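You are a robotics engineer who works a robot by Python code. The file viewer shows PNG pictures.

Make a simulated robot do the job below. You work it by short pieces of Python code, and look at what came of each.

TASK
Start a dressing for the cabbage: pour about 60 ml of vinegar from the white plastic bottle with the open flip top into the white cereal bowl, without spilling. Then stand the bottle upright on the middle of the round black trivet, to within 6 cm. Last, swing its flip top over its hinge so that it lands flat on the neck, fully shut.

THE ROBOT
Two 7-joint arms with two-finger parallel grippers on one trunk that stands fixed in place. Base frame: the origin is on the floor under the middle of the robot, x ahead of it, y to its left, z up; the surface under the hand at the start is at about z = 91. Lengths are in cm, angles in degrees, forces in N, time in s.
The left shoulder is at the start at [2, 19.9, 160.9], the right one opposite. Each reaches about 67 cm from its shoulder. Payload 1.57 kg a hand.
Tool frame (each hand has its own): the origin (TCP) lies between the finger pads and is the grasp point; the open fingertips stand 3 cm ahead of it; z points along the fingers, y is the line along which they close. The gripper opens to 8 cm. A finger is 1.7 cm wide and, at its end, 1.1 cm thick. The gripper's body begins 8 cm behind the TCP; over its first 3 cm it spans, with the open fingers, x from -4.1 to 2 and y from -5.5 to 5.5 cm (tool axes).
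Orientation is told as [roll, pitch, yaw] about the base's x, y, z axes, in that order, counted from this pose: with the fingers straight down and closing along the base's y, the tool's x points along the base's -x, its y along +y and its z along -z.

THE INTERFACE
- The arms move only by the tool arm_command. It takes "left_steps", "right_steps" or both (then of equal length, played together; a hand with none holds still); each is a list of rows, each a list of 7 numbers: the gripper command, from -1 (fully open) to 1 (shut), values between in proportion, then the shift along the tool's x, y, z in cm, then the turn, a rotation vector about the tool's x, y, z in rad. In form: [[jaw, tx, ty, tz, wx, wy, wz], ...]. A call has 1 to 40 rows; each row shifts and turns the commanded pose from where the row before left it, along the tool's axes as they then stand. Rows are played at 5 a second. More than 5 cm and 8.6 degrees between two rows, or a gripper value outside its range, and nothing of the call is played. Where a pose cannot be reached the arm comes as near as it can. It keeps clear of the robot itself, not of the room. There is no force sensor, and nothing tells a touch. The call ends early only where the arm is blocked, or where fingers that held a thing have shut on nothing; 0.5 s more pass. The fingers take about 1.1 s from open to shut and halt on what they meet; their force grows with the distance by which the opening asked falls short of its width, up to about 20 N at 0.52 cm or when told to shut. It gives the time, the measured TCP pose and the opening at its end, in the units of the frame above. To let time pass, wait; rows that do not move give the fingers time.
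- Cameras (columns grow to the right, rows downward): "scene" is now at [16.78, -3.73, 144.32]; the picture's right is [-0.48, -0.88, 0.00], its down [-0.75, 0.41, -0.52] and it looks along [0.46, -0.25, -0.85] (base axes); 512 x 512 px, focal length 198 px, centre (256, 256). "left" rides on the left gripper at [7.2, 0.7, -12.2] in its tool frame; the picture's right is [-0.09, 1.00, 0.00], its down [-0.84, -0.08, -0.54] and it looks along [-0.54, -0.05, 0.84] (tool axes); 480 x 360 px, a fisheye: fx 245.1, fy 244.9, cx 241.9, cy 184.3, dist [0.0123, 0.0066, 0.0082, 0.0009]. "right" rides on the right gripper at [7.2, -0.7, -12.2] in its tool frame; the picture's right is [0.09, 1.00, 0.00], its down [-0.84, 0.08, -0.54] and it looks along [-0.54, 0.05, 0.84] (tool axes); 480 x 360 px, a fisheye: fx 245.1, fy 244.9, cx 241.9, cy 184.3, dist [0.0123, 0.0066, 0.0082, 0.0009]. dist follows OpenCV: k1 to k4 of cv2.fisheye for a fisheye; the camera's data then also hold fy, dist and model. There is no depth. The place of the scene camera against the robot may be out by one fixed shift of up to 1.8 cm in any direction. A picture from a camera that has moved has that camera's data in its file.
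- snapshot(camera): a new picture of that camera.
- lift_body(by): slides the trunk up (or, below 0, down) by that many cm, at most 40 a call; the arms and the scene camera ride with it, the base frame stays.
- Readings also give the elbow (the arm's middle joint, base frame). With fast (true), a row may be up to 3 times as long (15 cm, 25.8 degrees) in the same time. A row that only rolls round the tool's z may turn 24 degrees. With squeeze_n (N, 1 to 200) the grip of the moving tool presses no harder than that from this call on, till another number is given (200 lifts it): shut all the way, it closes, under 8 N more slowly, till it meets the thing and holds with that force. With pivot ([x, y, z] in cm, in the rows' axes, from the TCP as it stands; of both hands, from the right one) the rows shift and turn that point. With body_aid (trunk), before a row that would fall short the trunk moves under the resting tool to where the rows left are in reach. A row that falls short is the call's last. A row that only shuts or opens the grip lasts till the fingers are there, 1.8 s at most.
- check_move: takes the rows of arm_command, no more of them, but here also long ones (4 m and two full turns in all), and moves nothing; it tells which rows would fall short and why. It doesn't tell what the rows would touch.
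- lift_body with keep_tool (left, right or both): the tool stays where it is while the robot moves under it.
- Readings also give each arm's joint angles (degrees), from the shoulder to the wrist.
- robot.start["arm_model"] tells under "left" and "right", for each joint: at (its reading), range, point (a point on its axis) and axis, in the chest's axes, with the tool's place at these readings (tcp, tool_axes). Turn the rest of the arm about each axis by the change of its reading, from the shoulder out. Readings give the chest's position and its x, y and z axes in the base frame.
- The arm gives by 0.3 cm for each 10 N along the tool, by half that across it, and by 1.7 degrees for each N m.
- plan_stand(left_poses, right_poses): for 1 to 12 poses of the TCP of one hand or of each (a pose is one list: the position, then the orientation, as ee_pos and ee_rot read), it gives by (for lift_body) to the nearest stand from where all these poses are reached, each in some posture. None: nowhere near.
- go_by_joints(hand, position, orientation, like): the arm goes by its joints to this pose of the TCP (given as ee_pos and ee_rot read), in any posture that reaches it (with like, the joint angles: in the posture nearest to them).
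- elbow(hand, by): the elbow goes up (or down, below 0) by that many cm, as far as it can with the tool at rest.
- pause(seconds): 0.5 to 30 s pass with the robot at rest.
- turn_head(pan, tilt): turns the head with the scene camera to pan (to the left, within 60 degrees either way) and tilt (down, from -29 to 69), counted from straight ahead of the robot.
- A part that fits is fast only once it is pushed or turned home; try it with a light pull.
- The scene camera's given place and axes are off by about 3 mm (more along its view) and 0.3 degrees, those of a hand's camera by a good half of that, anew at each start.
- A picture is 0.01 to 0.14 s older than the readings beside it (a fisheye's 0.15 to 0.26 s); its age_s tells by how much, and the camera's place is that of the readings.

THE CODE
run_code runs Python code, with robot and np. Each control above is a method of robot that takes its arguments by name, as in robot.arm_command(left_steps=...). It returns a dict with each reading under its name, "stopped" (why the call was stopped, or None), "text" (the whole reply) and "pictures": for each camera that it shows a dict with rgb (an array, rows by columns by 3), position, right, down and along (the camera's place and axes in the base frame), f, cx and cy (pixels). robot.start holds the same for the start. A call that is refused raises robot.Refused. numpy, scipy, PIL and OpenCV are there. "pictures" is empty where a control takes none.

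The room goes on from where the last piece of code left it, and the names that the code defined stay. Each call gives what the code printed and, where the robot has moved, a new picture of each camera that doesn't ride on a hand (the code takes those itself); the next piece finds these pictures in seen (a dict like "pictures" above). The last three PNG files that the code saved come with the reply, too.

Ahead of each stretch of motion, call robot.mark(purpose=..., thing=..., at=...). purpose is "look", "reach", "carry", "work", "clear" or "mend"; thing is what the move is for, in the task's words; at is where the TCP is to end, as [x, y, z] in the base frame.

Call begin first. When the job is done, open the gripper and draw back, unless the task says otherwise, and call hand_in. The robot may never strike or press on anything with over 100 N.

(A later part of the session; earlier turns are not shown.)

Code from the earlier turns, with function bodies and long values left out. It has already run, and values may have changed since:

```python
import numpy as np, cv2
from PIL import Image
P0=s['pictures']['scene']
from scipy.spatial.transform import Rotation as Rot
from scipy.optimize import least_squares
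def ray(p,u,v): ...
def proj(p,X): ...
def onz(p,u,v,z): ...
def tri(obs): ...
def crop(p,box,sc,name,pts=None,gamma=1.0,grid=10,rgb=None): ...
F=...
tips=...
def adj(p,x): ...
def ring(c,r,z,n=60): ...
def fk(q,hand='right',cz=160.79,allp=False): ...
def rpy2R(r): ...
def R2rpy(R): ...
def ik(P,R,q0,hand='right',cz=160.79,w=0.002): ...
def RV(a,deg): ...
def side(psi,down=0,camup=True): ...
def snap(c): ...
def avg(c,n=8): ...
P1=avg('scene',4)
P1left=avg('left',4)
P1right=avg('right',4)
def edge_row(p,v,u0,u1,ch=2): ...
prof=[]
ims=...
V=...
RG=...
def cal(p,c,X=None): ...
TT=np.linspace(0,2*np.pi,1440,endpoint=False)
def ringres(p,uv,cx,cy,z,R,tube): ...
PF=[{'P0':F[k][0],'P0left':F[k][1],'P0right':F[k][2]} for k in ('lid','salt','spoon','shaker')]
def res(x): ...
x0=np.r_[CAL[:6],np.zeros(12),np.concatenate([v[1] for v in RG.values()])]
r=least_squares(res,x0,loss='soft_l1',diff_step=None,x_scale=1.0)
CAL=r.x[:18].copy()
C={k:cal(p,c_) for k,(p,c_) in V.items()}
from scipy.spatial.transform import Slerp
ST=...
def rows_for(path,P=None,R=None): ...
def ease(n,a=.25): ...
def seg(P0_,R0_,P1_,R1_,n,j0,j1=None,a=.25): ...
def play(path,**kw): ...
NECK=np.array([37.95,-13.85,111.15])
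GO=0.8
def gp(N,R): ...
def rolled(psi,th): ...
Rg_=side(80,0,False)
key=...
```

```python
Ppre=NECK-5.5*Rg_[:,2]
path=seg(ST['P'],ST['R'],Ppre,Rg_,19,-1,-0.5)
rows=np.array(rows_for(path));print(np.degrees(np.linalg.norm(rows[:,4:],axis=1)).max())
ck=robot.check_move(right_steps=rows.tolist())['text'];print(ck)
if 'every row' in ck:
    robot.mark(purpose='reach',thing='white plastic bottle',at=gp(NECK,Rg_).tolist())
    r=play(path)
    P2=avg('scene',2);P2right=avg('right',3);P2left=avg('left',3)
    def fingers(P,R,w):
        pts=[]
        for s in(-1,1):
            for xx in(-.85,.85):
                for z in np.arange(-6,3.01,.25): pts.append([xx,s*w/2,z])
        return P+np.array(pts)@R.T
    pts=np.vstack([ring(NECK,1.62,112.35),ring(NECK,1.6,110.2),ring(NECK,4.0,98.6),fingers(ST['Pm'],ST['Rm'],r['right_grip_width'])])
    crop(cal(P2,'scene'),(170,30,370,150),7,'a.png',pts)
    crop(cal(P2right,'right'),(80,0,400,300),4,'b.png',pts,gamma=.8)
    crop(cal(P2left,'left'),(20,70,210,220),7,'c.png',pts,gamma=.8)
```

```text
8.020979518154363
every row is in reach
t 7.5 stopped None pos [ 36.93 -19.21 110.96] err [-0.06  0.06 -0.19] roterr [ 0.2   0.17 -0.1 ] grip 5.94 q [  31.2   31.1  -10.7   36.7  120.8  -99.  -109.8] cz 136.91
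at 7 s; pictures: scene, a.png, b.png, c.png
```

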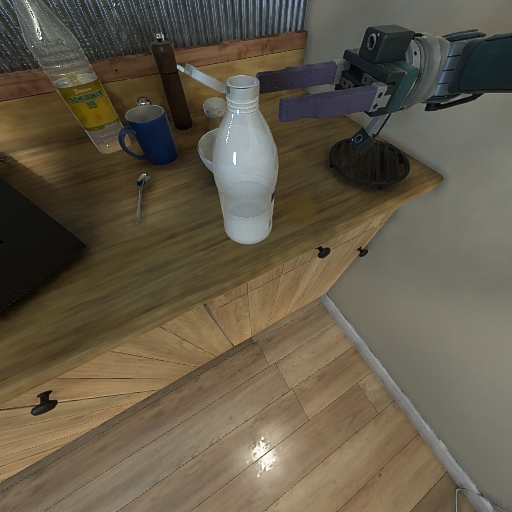

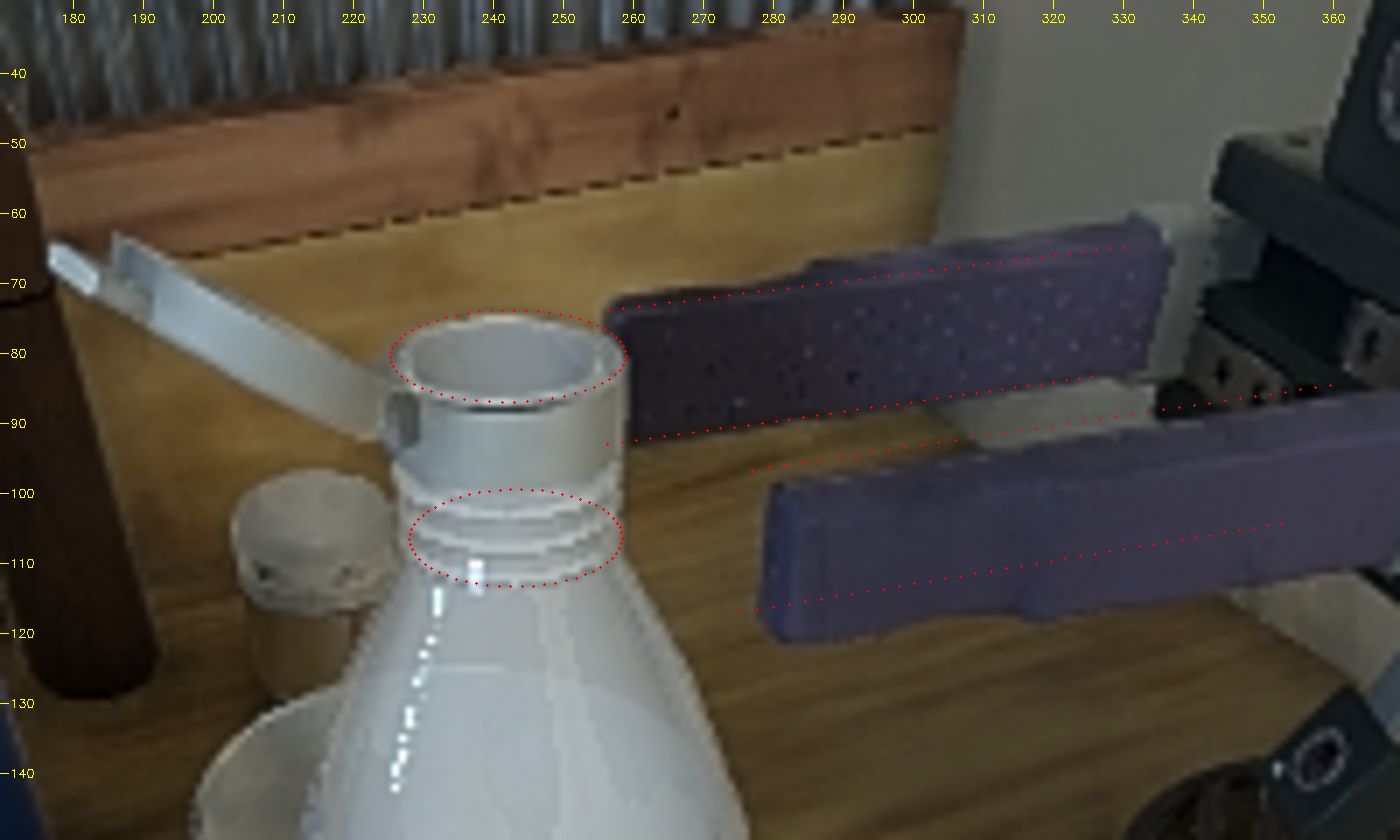

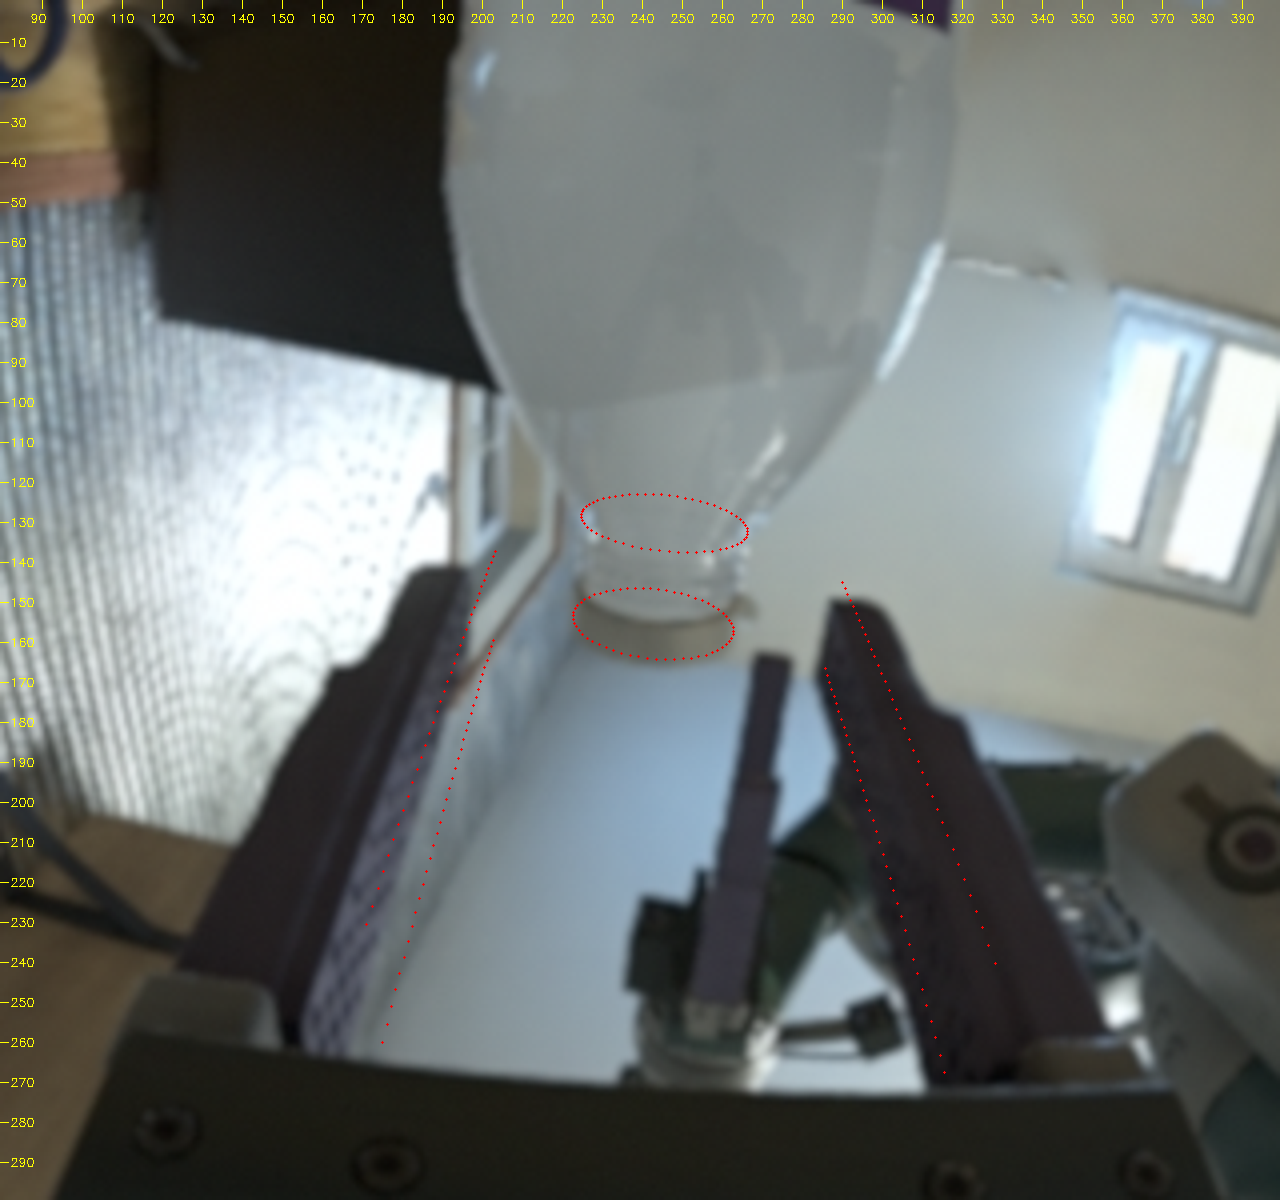

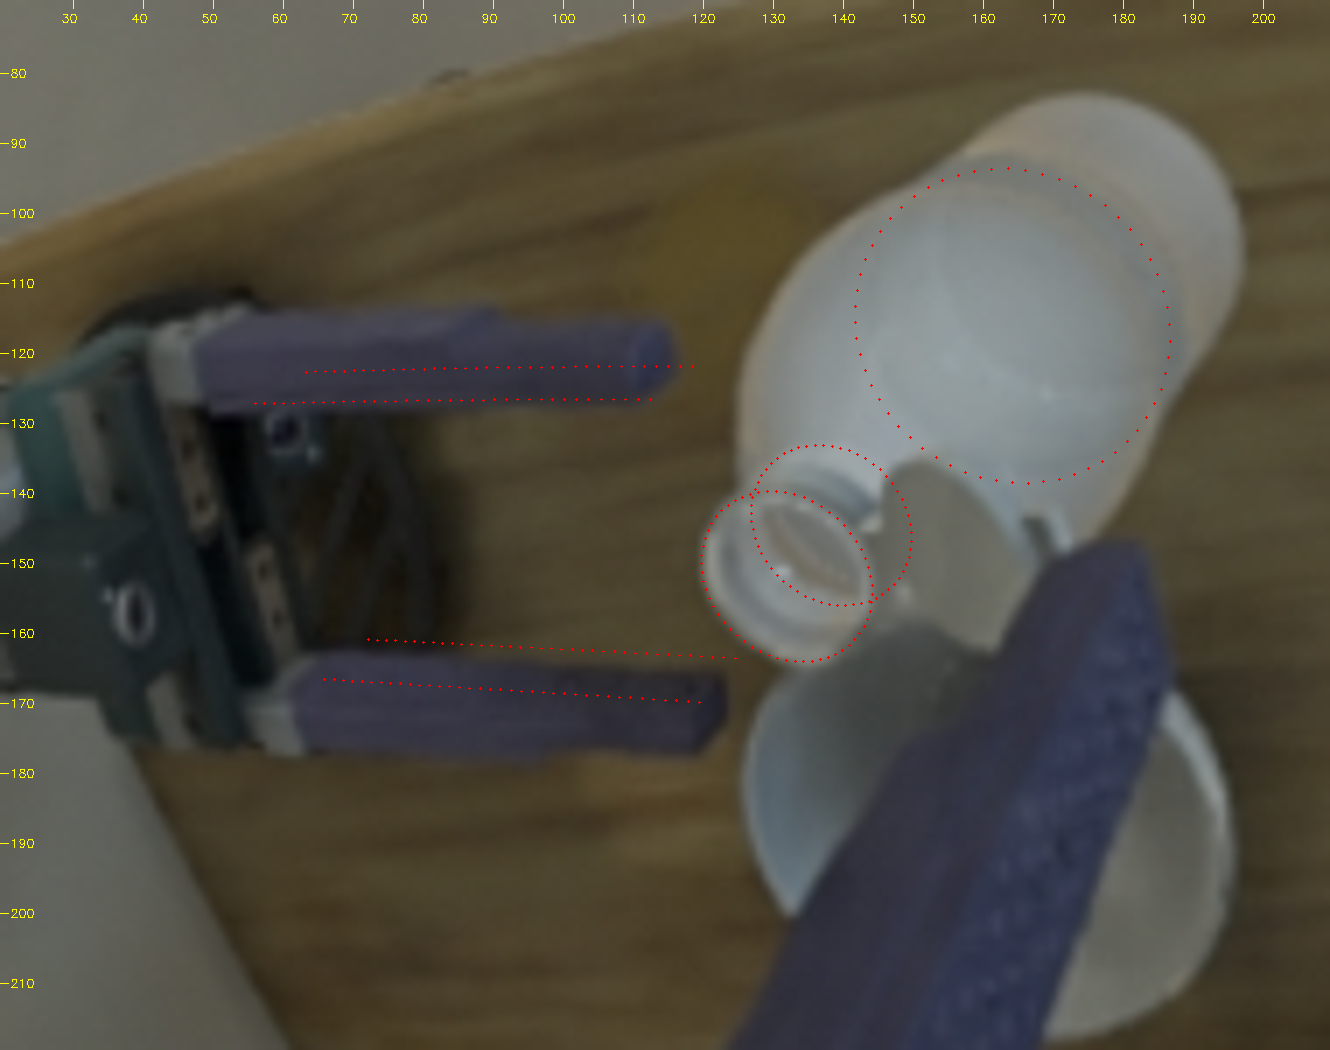

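```python
Pg=gp(NECK,Rg_)+0.22*Rg_[:,1]+[0,0,0.13]+0.15*Rg_[:,2]
r=play(seg(ST['P'],ST['R'],Pg,Rg_,5,-0.5,-0.2))
P3=avg('scene',2);P3right=avg('right',3);P3left=avg('left',3)
pts=np.vstack([ring(NECK,1.62,112.35),ring(NECK,1.6,110.2),ring(NECK,4.0,98.6),fingers(ST['Pm'],ST['Rm'],r['right_grip_width'])])
crop(cal(P3,'scene'),(170,40,310,140),9,'a.png',pts)
crop(cal(P3right,'right'),(140,60,340,270),6,'b.png',pts,gamma=.8)
crop(cal(P3left,'left'),(60,90,200,200),9,'c.png',pts,gamma=.8)
```

```text
t 8.9 stopped None pos [ 37.62 -14.56 111.31] err [-0.   -0.11  0.03] roterr [ 0.1   0.33 -0.23] grip 4.86 q [  25.1   27.2  -10.2   51.8  119.6  -89.3 -103.2] cz 136.91
at 9 s; pictures: scene, a.png, b.png, c.png
```

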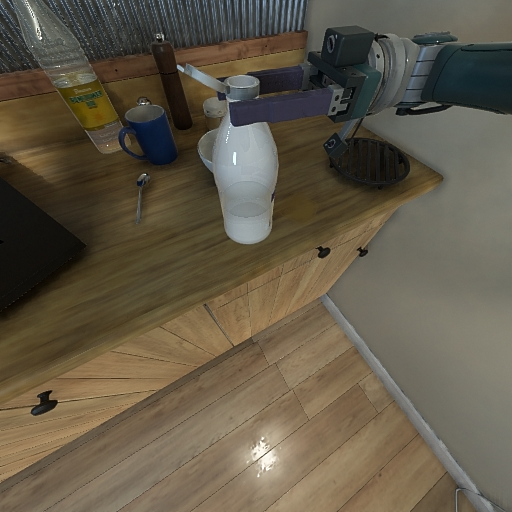

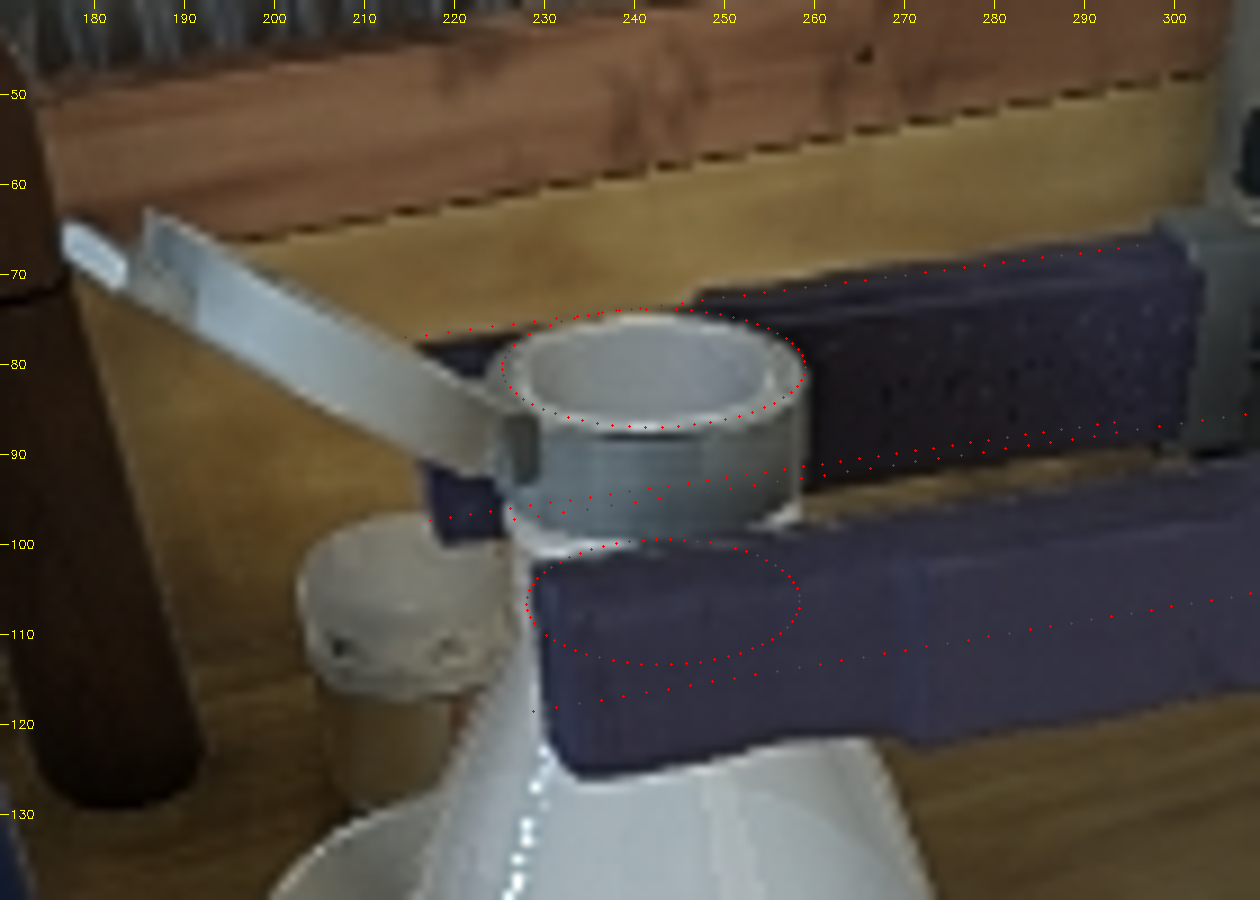

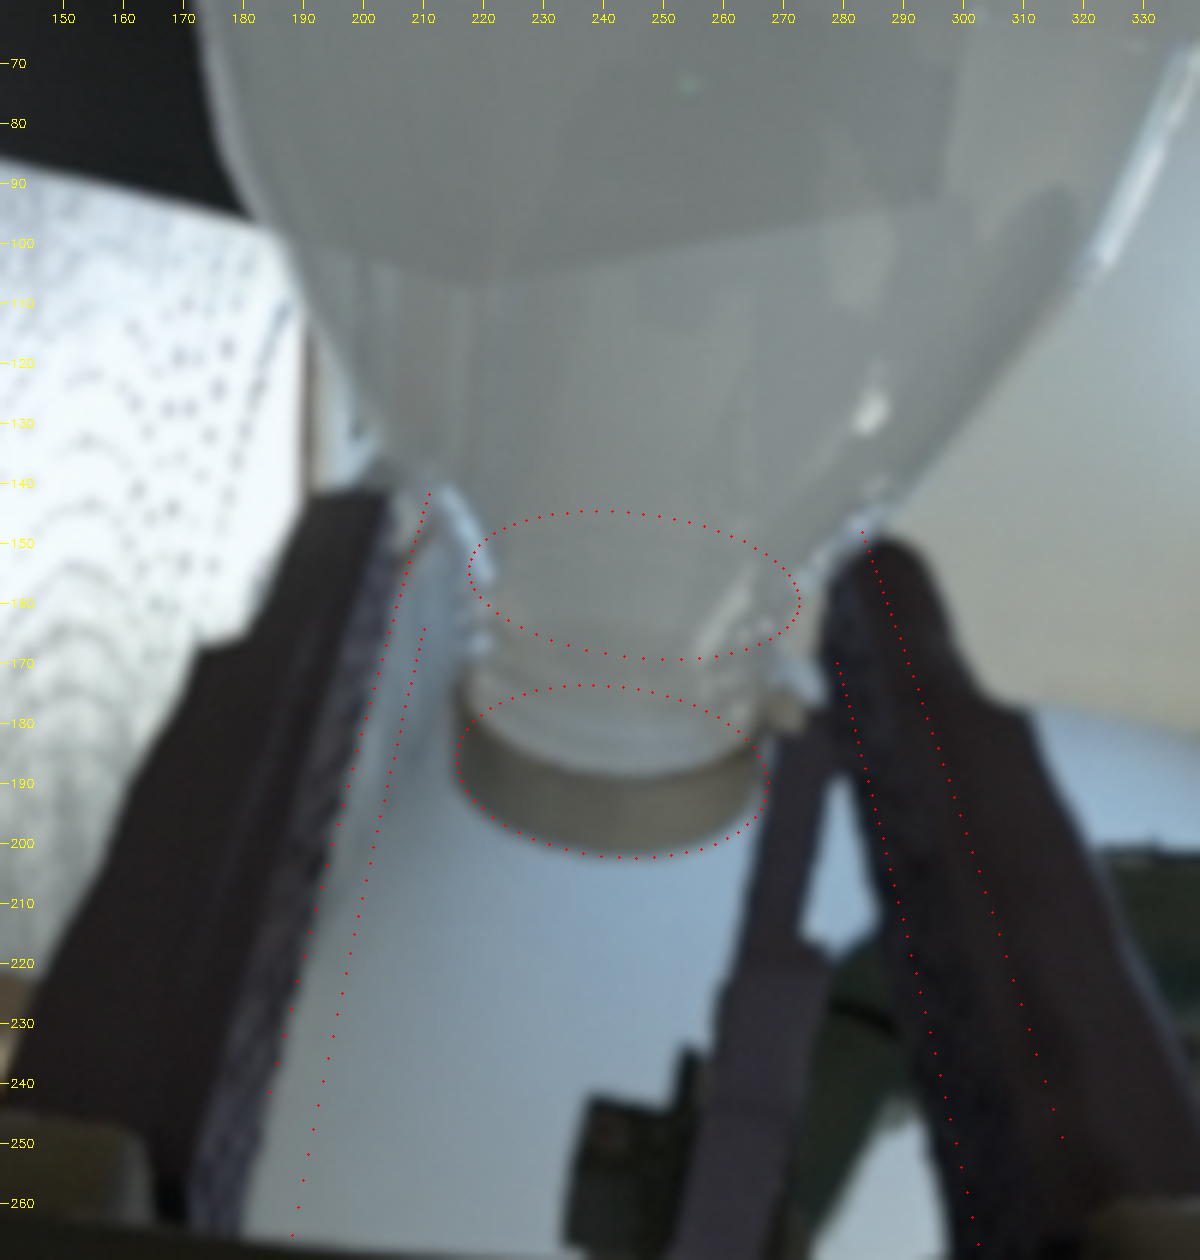

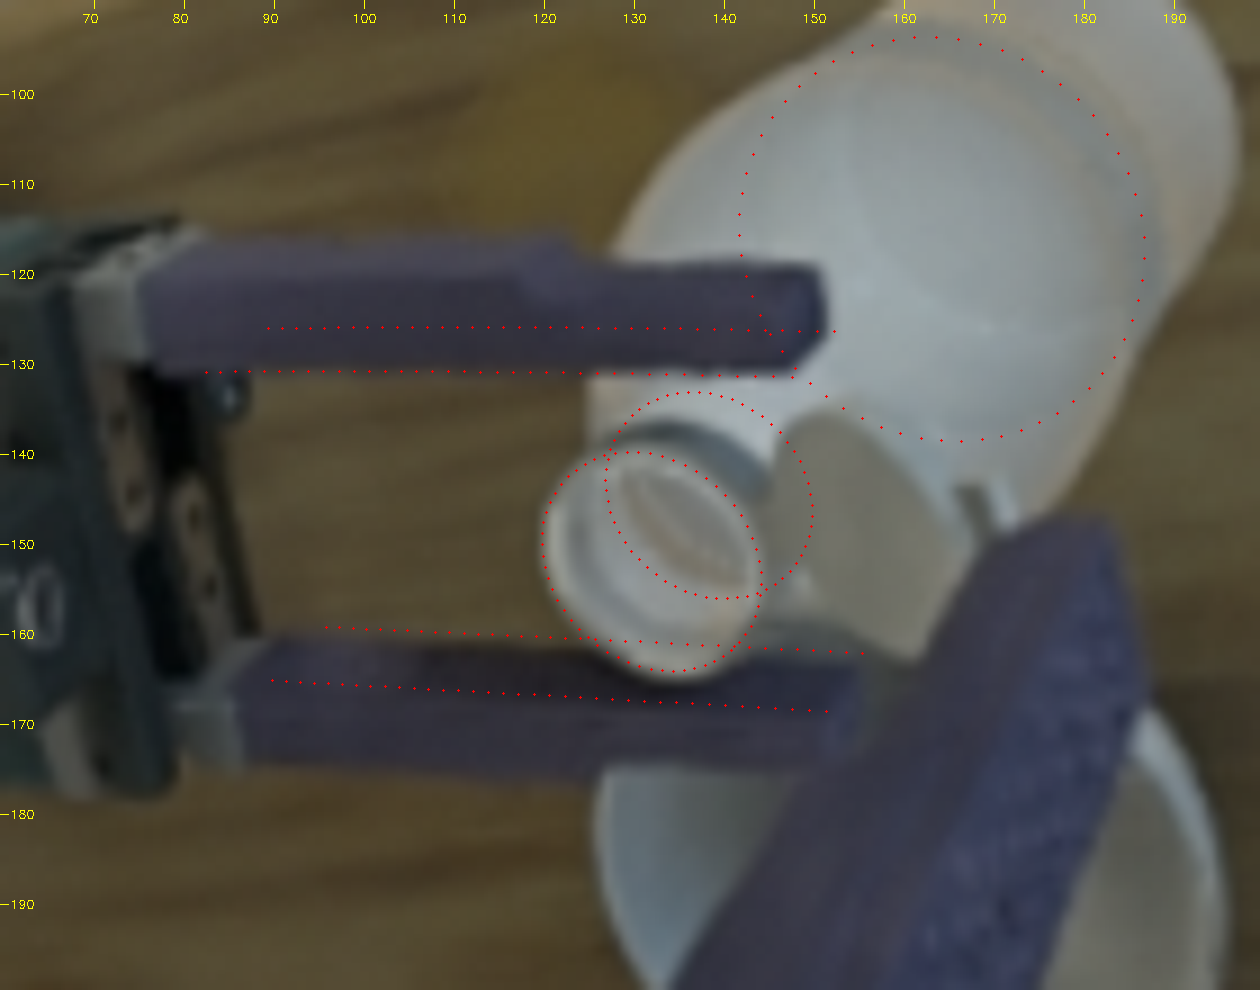

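```python
r=play([(1,ST['P'],ST['R'])])
P4=avg('scene',2);P4right=avg('right',3);P4left=avg('left',3)
pts=np.vstack([ring(NECK,1.62,112.35),ring(NECK,1.6,110.2),ring(NECK,4.0,98.6)])
crop(cal(P4,'scene'),(160,50,320,250),6,'a.png',pts)
crop(cal(P4right,'right'),(120,0,380,270),4,'b.png',pts,gamma=.8)
crop(cal(P4left,'left'),(60,70,210,200),8,'c.png',pts,gamma=.8)
GP,GR=ST['P'].copy(),ST['R'].copy()
```

```text
t 10.0 stopped None pos [ 37.62 -14.58 111.31] err [-0.   -0.13  0.03] roterr [ 0.1   0.14 -0.14] grip 3.21 q [  25.1   27.2  -10.1   51.8  119.6  -89.4 -103.3] cz 136.91
at 10 s; pictures: scene, a.png, b.png, c.png
```

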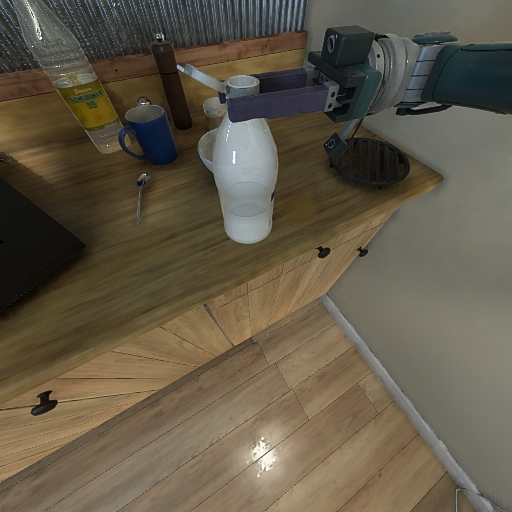

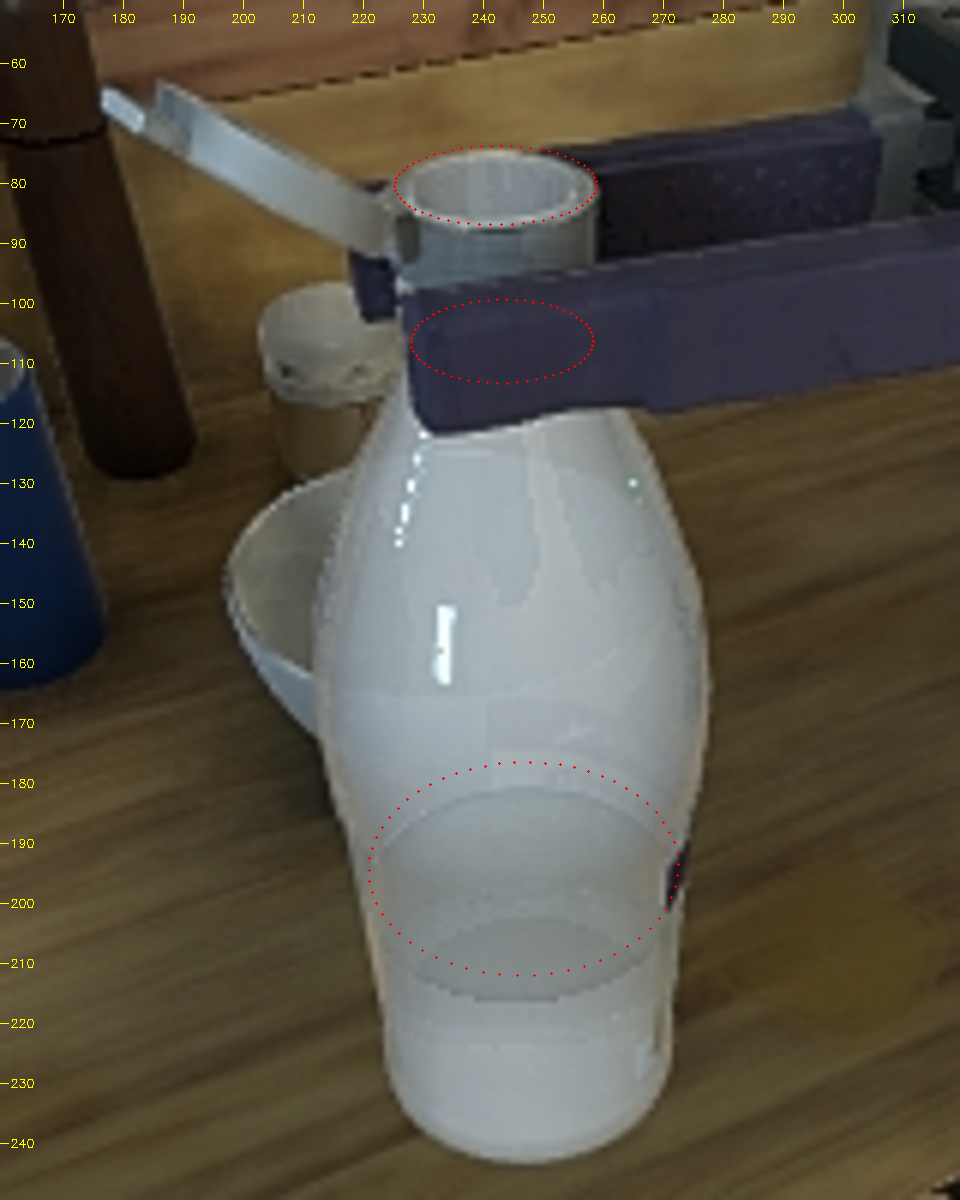

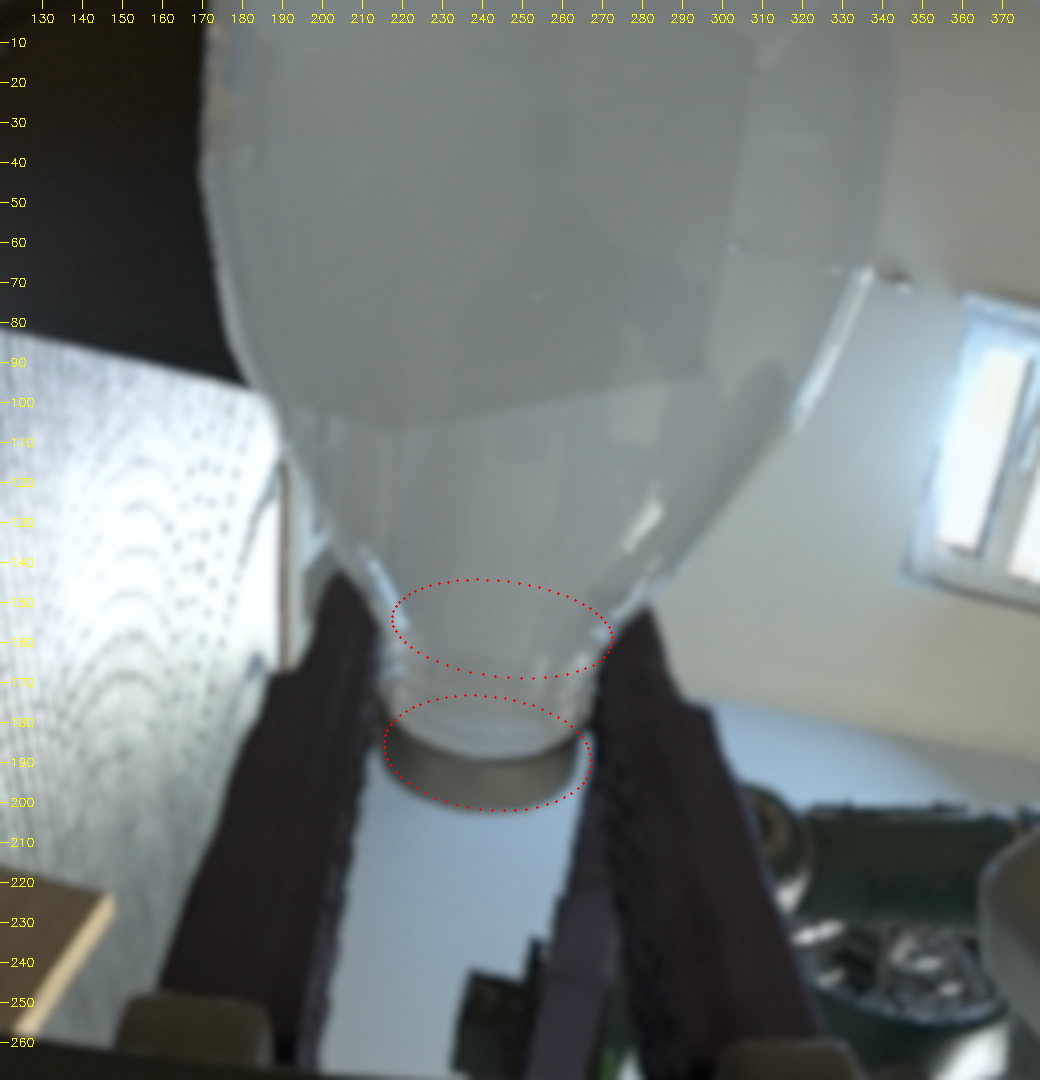

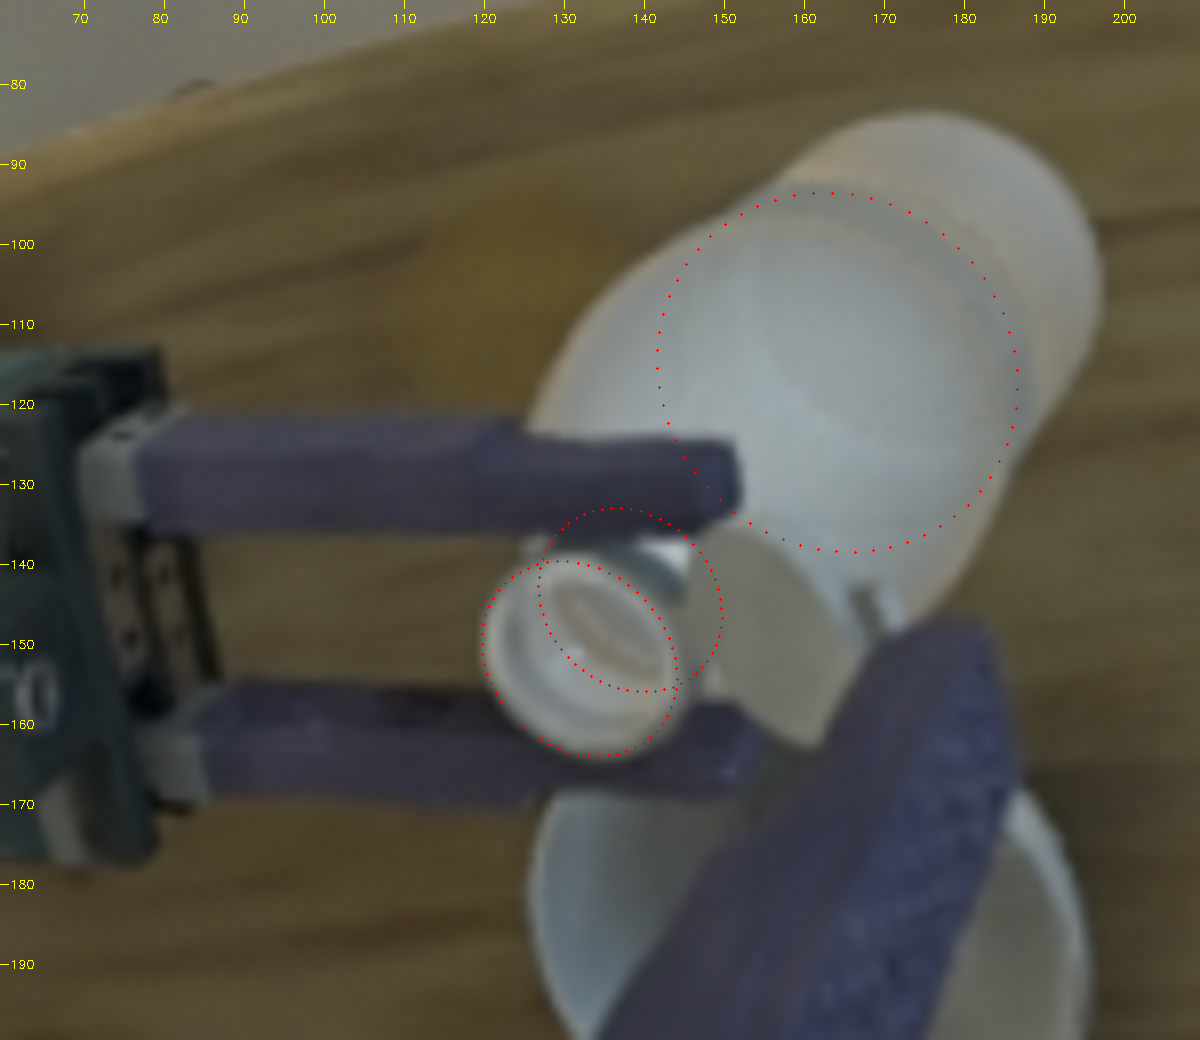

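```python
pc=cal(P1,'scene');c=np.array([37.97,-13.82,0])
# silhouette points
sil=[(a,v) for v,a,b,*_ in prof if v not in(87,165,171,126,129,132,135,138,141)]+[(b,v) for v,a,b,*_ in prof if v not in(192,198)]+[(248,243.6),(229,236),(266,236)]
ZK=np.array([90.9,91.5,92.6,93.6,99.5,101,103,104.5,106,107.5,109,110.2,112.3])
def silres(p,uv,rk,T=np.eye(3),O=c,zk=ZK):
    zz=np.linspace(zk[0],zk[-1],300);rr_=np.interp(zz,zk,rk);out=[]
    for u,v in uv:
        o,d=ray(p,u,v);o=T.T@(o-O);d=T.T@d
        t0=-(o[:2]@d[:2])/(d[:2]@d[:2]);t=t0+np.linspace(-14,14,560);X=o+t[:,None]*d
        rad=np.hypot(X[:,0],X[:,1])-np.interp(X[:,2],zk,rk);dz=np.maximum(zk[0]-X[:,2],X[:,2]-zk[-1])
        out.append(np.min(np.where(dz>0,np.hypot(np.maximum(rad,0),dz),np.maximum(rad,dz))))
    return np.array(out)
rk0=np.array([3.9,4.3,4.3,4.17,4.17,4.28,4.28,4.15,3.7,3.0,2.2,1.55,1.6])
s_=least_squares(lambda rk:np.r_[silres(pc,sil,rk)/.06,(rk-rk0)/.3],rk0,loss='soft_l1');RK=s_.x;print(np.c_[ZK,RK])
col=P1['rgb'][170:230,243:252].mean((1,2));g=np.diff(col)
print([(170.5+i,round(g[i],1)) for i in range(len(g)) if abs(g[i])>1.3])
def level(p,u,vb,vf,c):
    o,d1=ray(p,u,vb);_,d2=ray(p,u,vf);D=np.linalg.norm(c[:2]-o[:2])
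    k1=np.linalg.norm(d1[:2])/-d1[2];k2=np.linalg.norm(d2[:2])/-d2[2];h=2*D/(k1+k2);return o[2]-h,h*(k1-k2)/2
print('level',level(pc,247,180.2,216.2,c))
o,d=ray(pc,247.5,201.4);D=np.linalg.norm(c[:2]-o[:2])
for rb in(3.7,4.0,4.2):print('bottom',rb,o[2]+d[2]*(D+rb)/np.linalg.norm(d[:2]))
gx=np.arange(-4.4,4.41,.05);gz=np.arange(91.25,112.3,.05)
def Vtilt(th,head=0,wall=.15):
    ri=np.interp(gz,ZK,RK)-wall;ri=np.where(gz>110.2,1.28,ri)
    W=2*np.sqrt(np.maximum(ri[:,None]**2-gx[None]**2,0));t=np.radians(th)
    H=(gz[:,None]-112.3)*np.cos(t)+(gx[None]+1.28)*np.sin(t)
    m=np.clip((head-H)/.05+.5,0,1)*W*.0025
    return m.sum(),111.1-(m.sum(1)@gz)/m.sum()
ri=np.interp(gz,ZK,RK)-.15;print('V0',(np.pi*ri**2*.05)[gz<97.7].sum(),'cap',(np.pi*ri**2*.05).sum())
for th in range(78,92): print(th,np.round(Vtilt(th),1),np.round(Vtilt(th,.2)[0],1))
q=dict(P1);q['rgb']=np.clip((P1['rgb']-110)*4,0,255);crop(q,(205,150,290,250),11,'a.png')
```

```text
[[ 90.9    3.97]
 [ 91.5    4.45]
 [ 92.6    4.33]
 [ 93.6    4.29]
 [ 99.5    4.28]
 [101.     4.33]
 [103.     4.44]
 [104.5    4.3 ]
 [106.     3.86]
 [107.5    3.13]
 [109.     2.25]
 [110.2    1.59]
 [112.3    1.71]]
[(172.5, np.float64(-1.8)), (173.5, np.float64(4.5)), (174.5, np.float64(1.6)), (176.5, np.float64(-2.3)), (179.5, np.float64(-4.0)), (180.5, np.float64(-15.7)), (181.5, np.float64(5.7)), (185.5, np.float64(-2.0)), (188.5, np.float64(-1.8)), (189.5, np.float64(-1.8)), (190.5, np.float64(-1.6)), (192.5, np.float64(-1.6)), (193.5, np.float64(-2.8)), (194.5, np.float64(-1.3)), (195.5, np.float64(-2.0)), (198.5, np.float64(1.8)), (199.5, np.float64(-1.4)), (201.5, np.float64(-8.6)), (215.5, np.float64(-5.3)), (216.5, np.float64(22.8)), (220.5, np.float64(6.3)), (222.5, np.float64(-2.9)), (223.5, np.float64(4.7)), (224.5, np.float64(1.8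)), (227.5, np.float64(-1.4))]
level (np.float64(97.77076753981856), np.float64(4.080045180356741))
bottom 3.7 93.37345692128531
bottom 4.0 93.09234180017553
bottom 4.2 92.90493171943568
V0 353.3718857302904 cap 909.7322094952345
78 [631.1  12.6] 658.1
79 [602.4  12.6] 630.2
80 [572.9  12.6] 601.2
81 [542.8  12.6] 571.5
82 [512.2  12.5] 541.2
83 [481.3  12.5] 510.4
84 [450.2  12.5] 479.4
85 [419.   12.4] 448.2
86 [387.9  12.3] 417.0
87 [357.   12.2] 385.9
88 [326.4  12.1] 355.0
89 [296.1  12. ] 324.3
90 [266.4  11.9] 294.1
91 [237.3  11.7] 264.4
at 10 s; pictures: a.png
```

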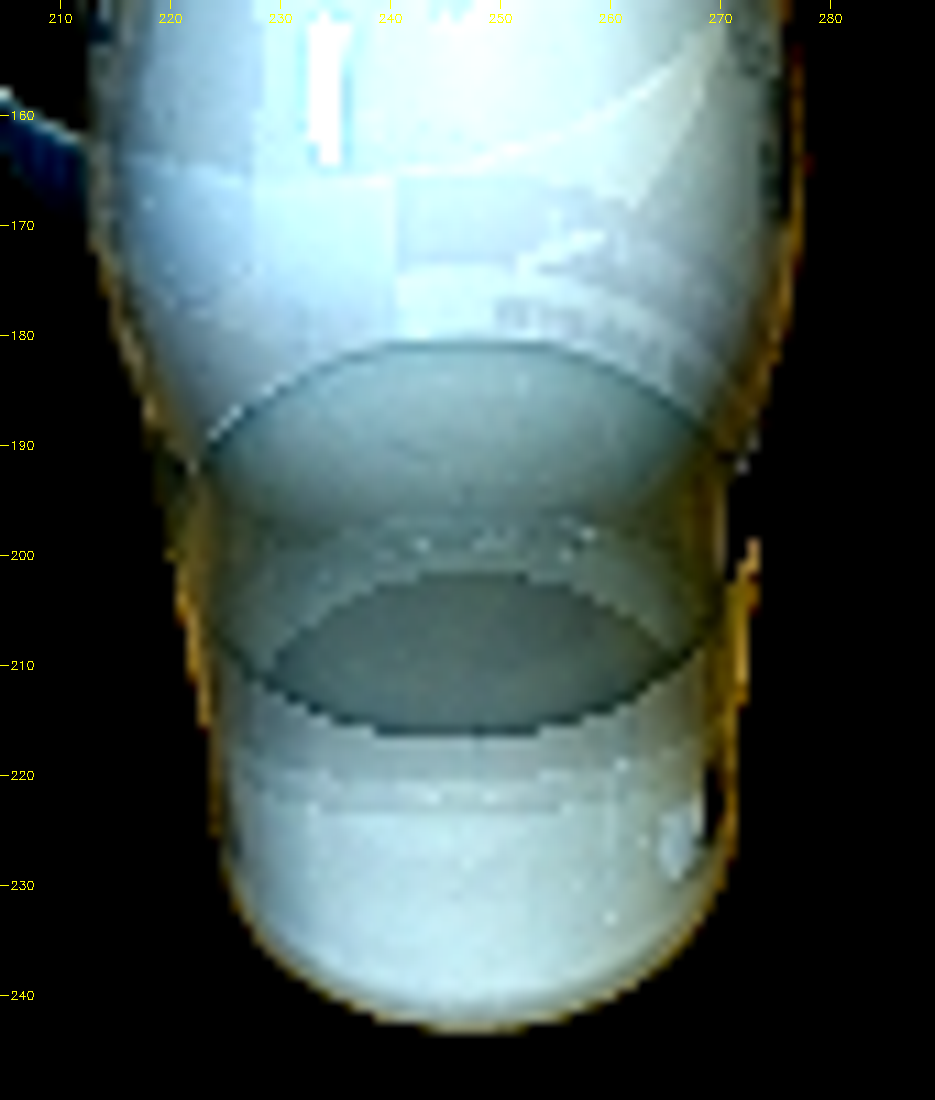

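```python
from scipy.interpolate import PchipInterpolator
GO=0.78
N0=GP+GO*GR[:,2];print(N0)
BOWL=np.array([53.0,-18.97,97.6]);BR=7.5
def clear_(P,R,sag=0):
    N=P+GO*R[:,2];ax=-(R@RV([0,0,1],-sag))[:,0]
    rim=ring(BOWL,BR,BOWL[2],90)-N;h=rim@ax+111.1;rad=np.linalg.norm(rim-np.outer(rim@ax,ax),axis=1)
    zz=np.linspace(90.9,112.3,100);rr_=np.interp(zz,ZK,RK)
    d=np.min(np.hypot(h[:,None]-zz[None],np.maximum(rad[:,None]-rr_[None],0)))
    low=np.min(N[2]-.2+(zz-111.1)*ax[2]-rr_*np.sqrt(1-ax[2]**2))-90.9
    return round(d,1),round(low,1)
W=np.array([[0,*N0,80,0],[.14,N0[0],N0[1],113.3,76,2],[.55,43.5,-15,112,38,40],[1,52.6,-17.2,105,15,80]])
sp=PchipInterpolator(W[:,0],W[:,1:])
def posefrom(w): R=rolled(w[3],w[4]);return (1,gp(w[:3],R),R)
for s in np.linspace(0,1,11):
    j,P,R=posefrom(sp(s));print(round(s,2),sp(s),clear_(P,R),clear_(P,R,8*s))
path=[posefrom(sp(.58*s)) for s in ease(22)]
ck=robot.check_move(right_steps=rows_for(path))['text'];print(ck)
if 'every row' in ck:
    robot.mark(purpose='carry',thing='white plastic bottle',at=posefrom(sp(1))[1].tolist())
    r=play(path)
    P5=avg('scene',2);P5right=avg('right',3);P5left=avg('left',3)
    def bpts(P,R,zs=(91.4,103,110.2,112.3)):
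        Rm0=rpy2R([0,0,0])
        X=np.vstack([ring(c,np.interp(z,ZK,RK),z) for z in zs])
        return (X-np.array([37.62,-14.58,111.31]))@GR@R.T+P
    pts=bpts(ST['Pm'],ST['Rm'])
    crop(cal(P5,'scene'),(100,30,360,250),5,'a.png',pts)
    crop(cal(P5right,'right'),(120,0,380,270),4,'b.png',pts,gamma=.8)
    crop(cal(P5left,'left'),(60,50,300,230),5,'c.png',pts,gamma=.8)
```

```text
[ 37.76 -13.68 111.28]
0.0 [ 37.76 -13.68 111.28  80.     0.  ] (np.float64(4.4), np.float64(-0.0)) (np.float64(4.4), np.float64(-0.0))
0.1 [ 37.76 -13.68 113.05  77.51   1.15] (np.float64(4.7), np.float64(1.7)) (np.float64(4.4), np.float64(1.7))
0.2 [ 37.97 -13.73 113.26  72.54   4.49] (np.float64(5.3), np.float64(1.7)) (np.float64(4.9), np.float64(1.8))
0.3 [ 39.07 -13.98 113.06  63.28  12.7 ] (np.float64(6.2), np.float64(1.4)) (np.float64(5.6), np.float64(1.4))
0.4 [ 40.76 -14.37 112.71  52.13  23.76] (np.float64(6.8), np.float64(1.5)) (np.float64(6.1), np.float64(1.3))
0.5 [ 42.63 -14.8  112.25  41.89  35.06] (np.float64(6.8), np.float64(2.3)) (np.float64(6.1), np.float64(1.8))
0.6 [ 44.35 -15.2  111.66  34.74  44.53] (np.float64(6.4), np.float64(3.4)) (np.float64(5.7), np.float64(2.5))
0.7 [ 46.18 -15.64 110.57  28.6   53.53] (np.float64(5.7), np.float64(4.3)) (np.float64(4.9), np.float64(3.0))
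0.8 [ 48.17 -16.12 109.02  23.14  62.44] (np.float64(4.5), np.float64(4.9)) (np.float64(3.7), np.float64(3.3))
0.9 [ 50.32 -16.64 107.13  18.53  71.26] (np.float64(3.3), np.float64(5.5)) (np.float64(2.3), np.float64(3.5))
1.0 [ 52.6 -17.2 105.   15.   80. ] (np.float64(2.0), np.float64(6.1)) (np.float64(0.9), np.float64(3.6))
every row is in reach
t 14.7 stopped None pos [ 43.29 -15.64 111.67] err [-0.08 -0.06 -0.15] roterr [-0.02  0.39 -0.02] grip 3.2 q [ -0.2  24.2  -6.3  91.2 116.6 -30.1 -50.4] cz 136.86
at 15 s; pictures: scene, a.png, b.png, c.png
```

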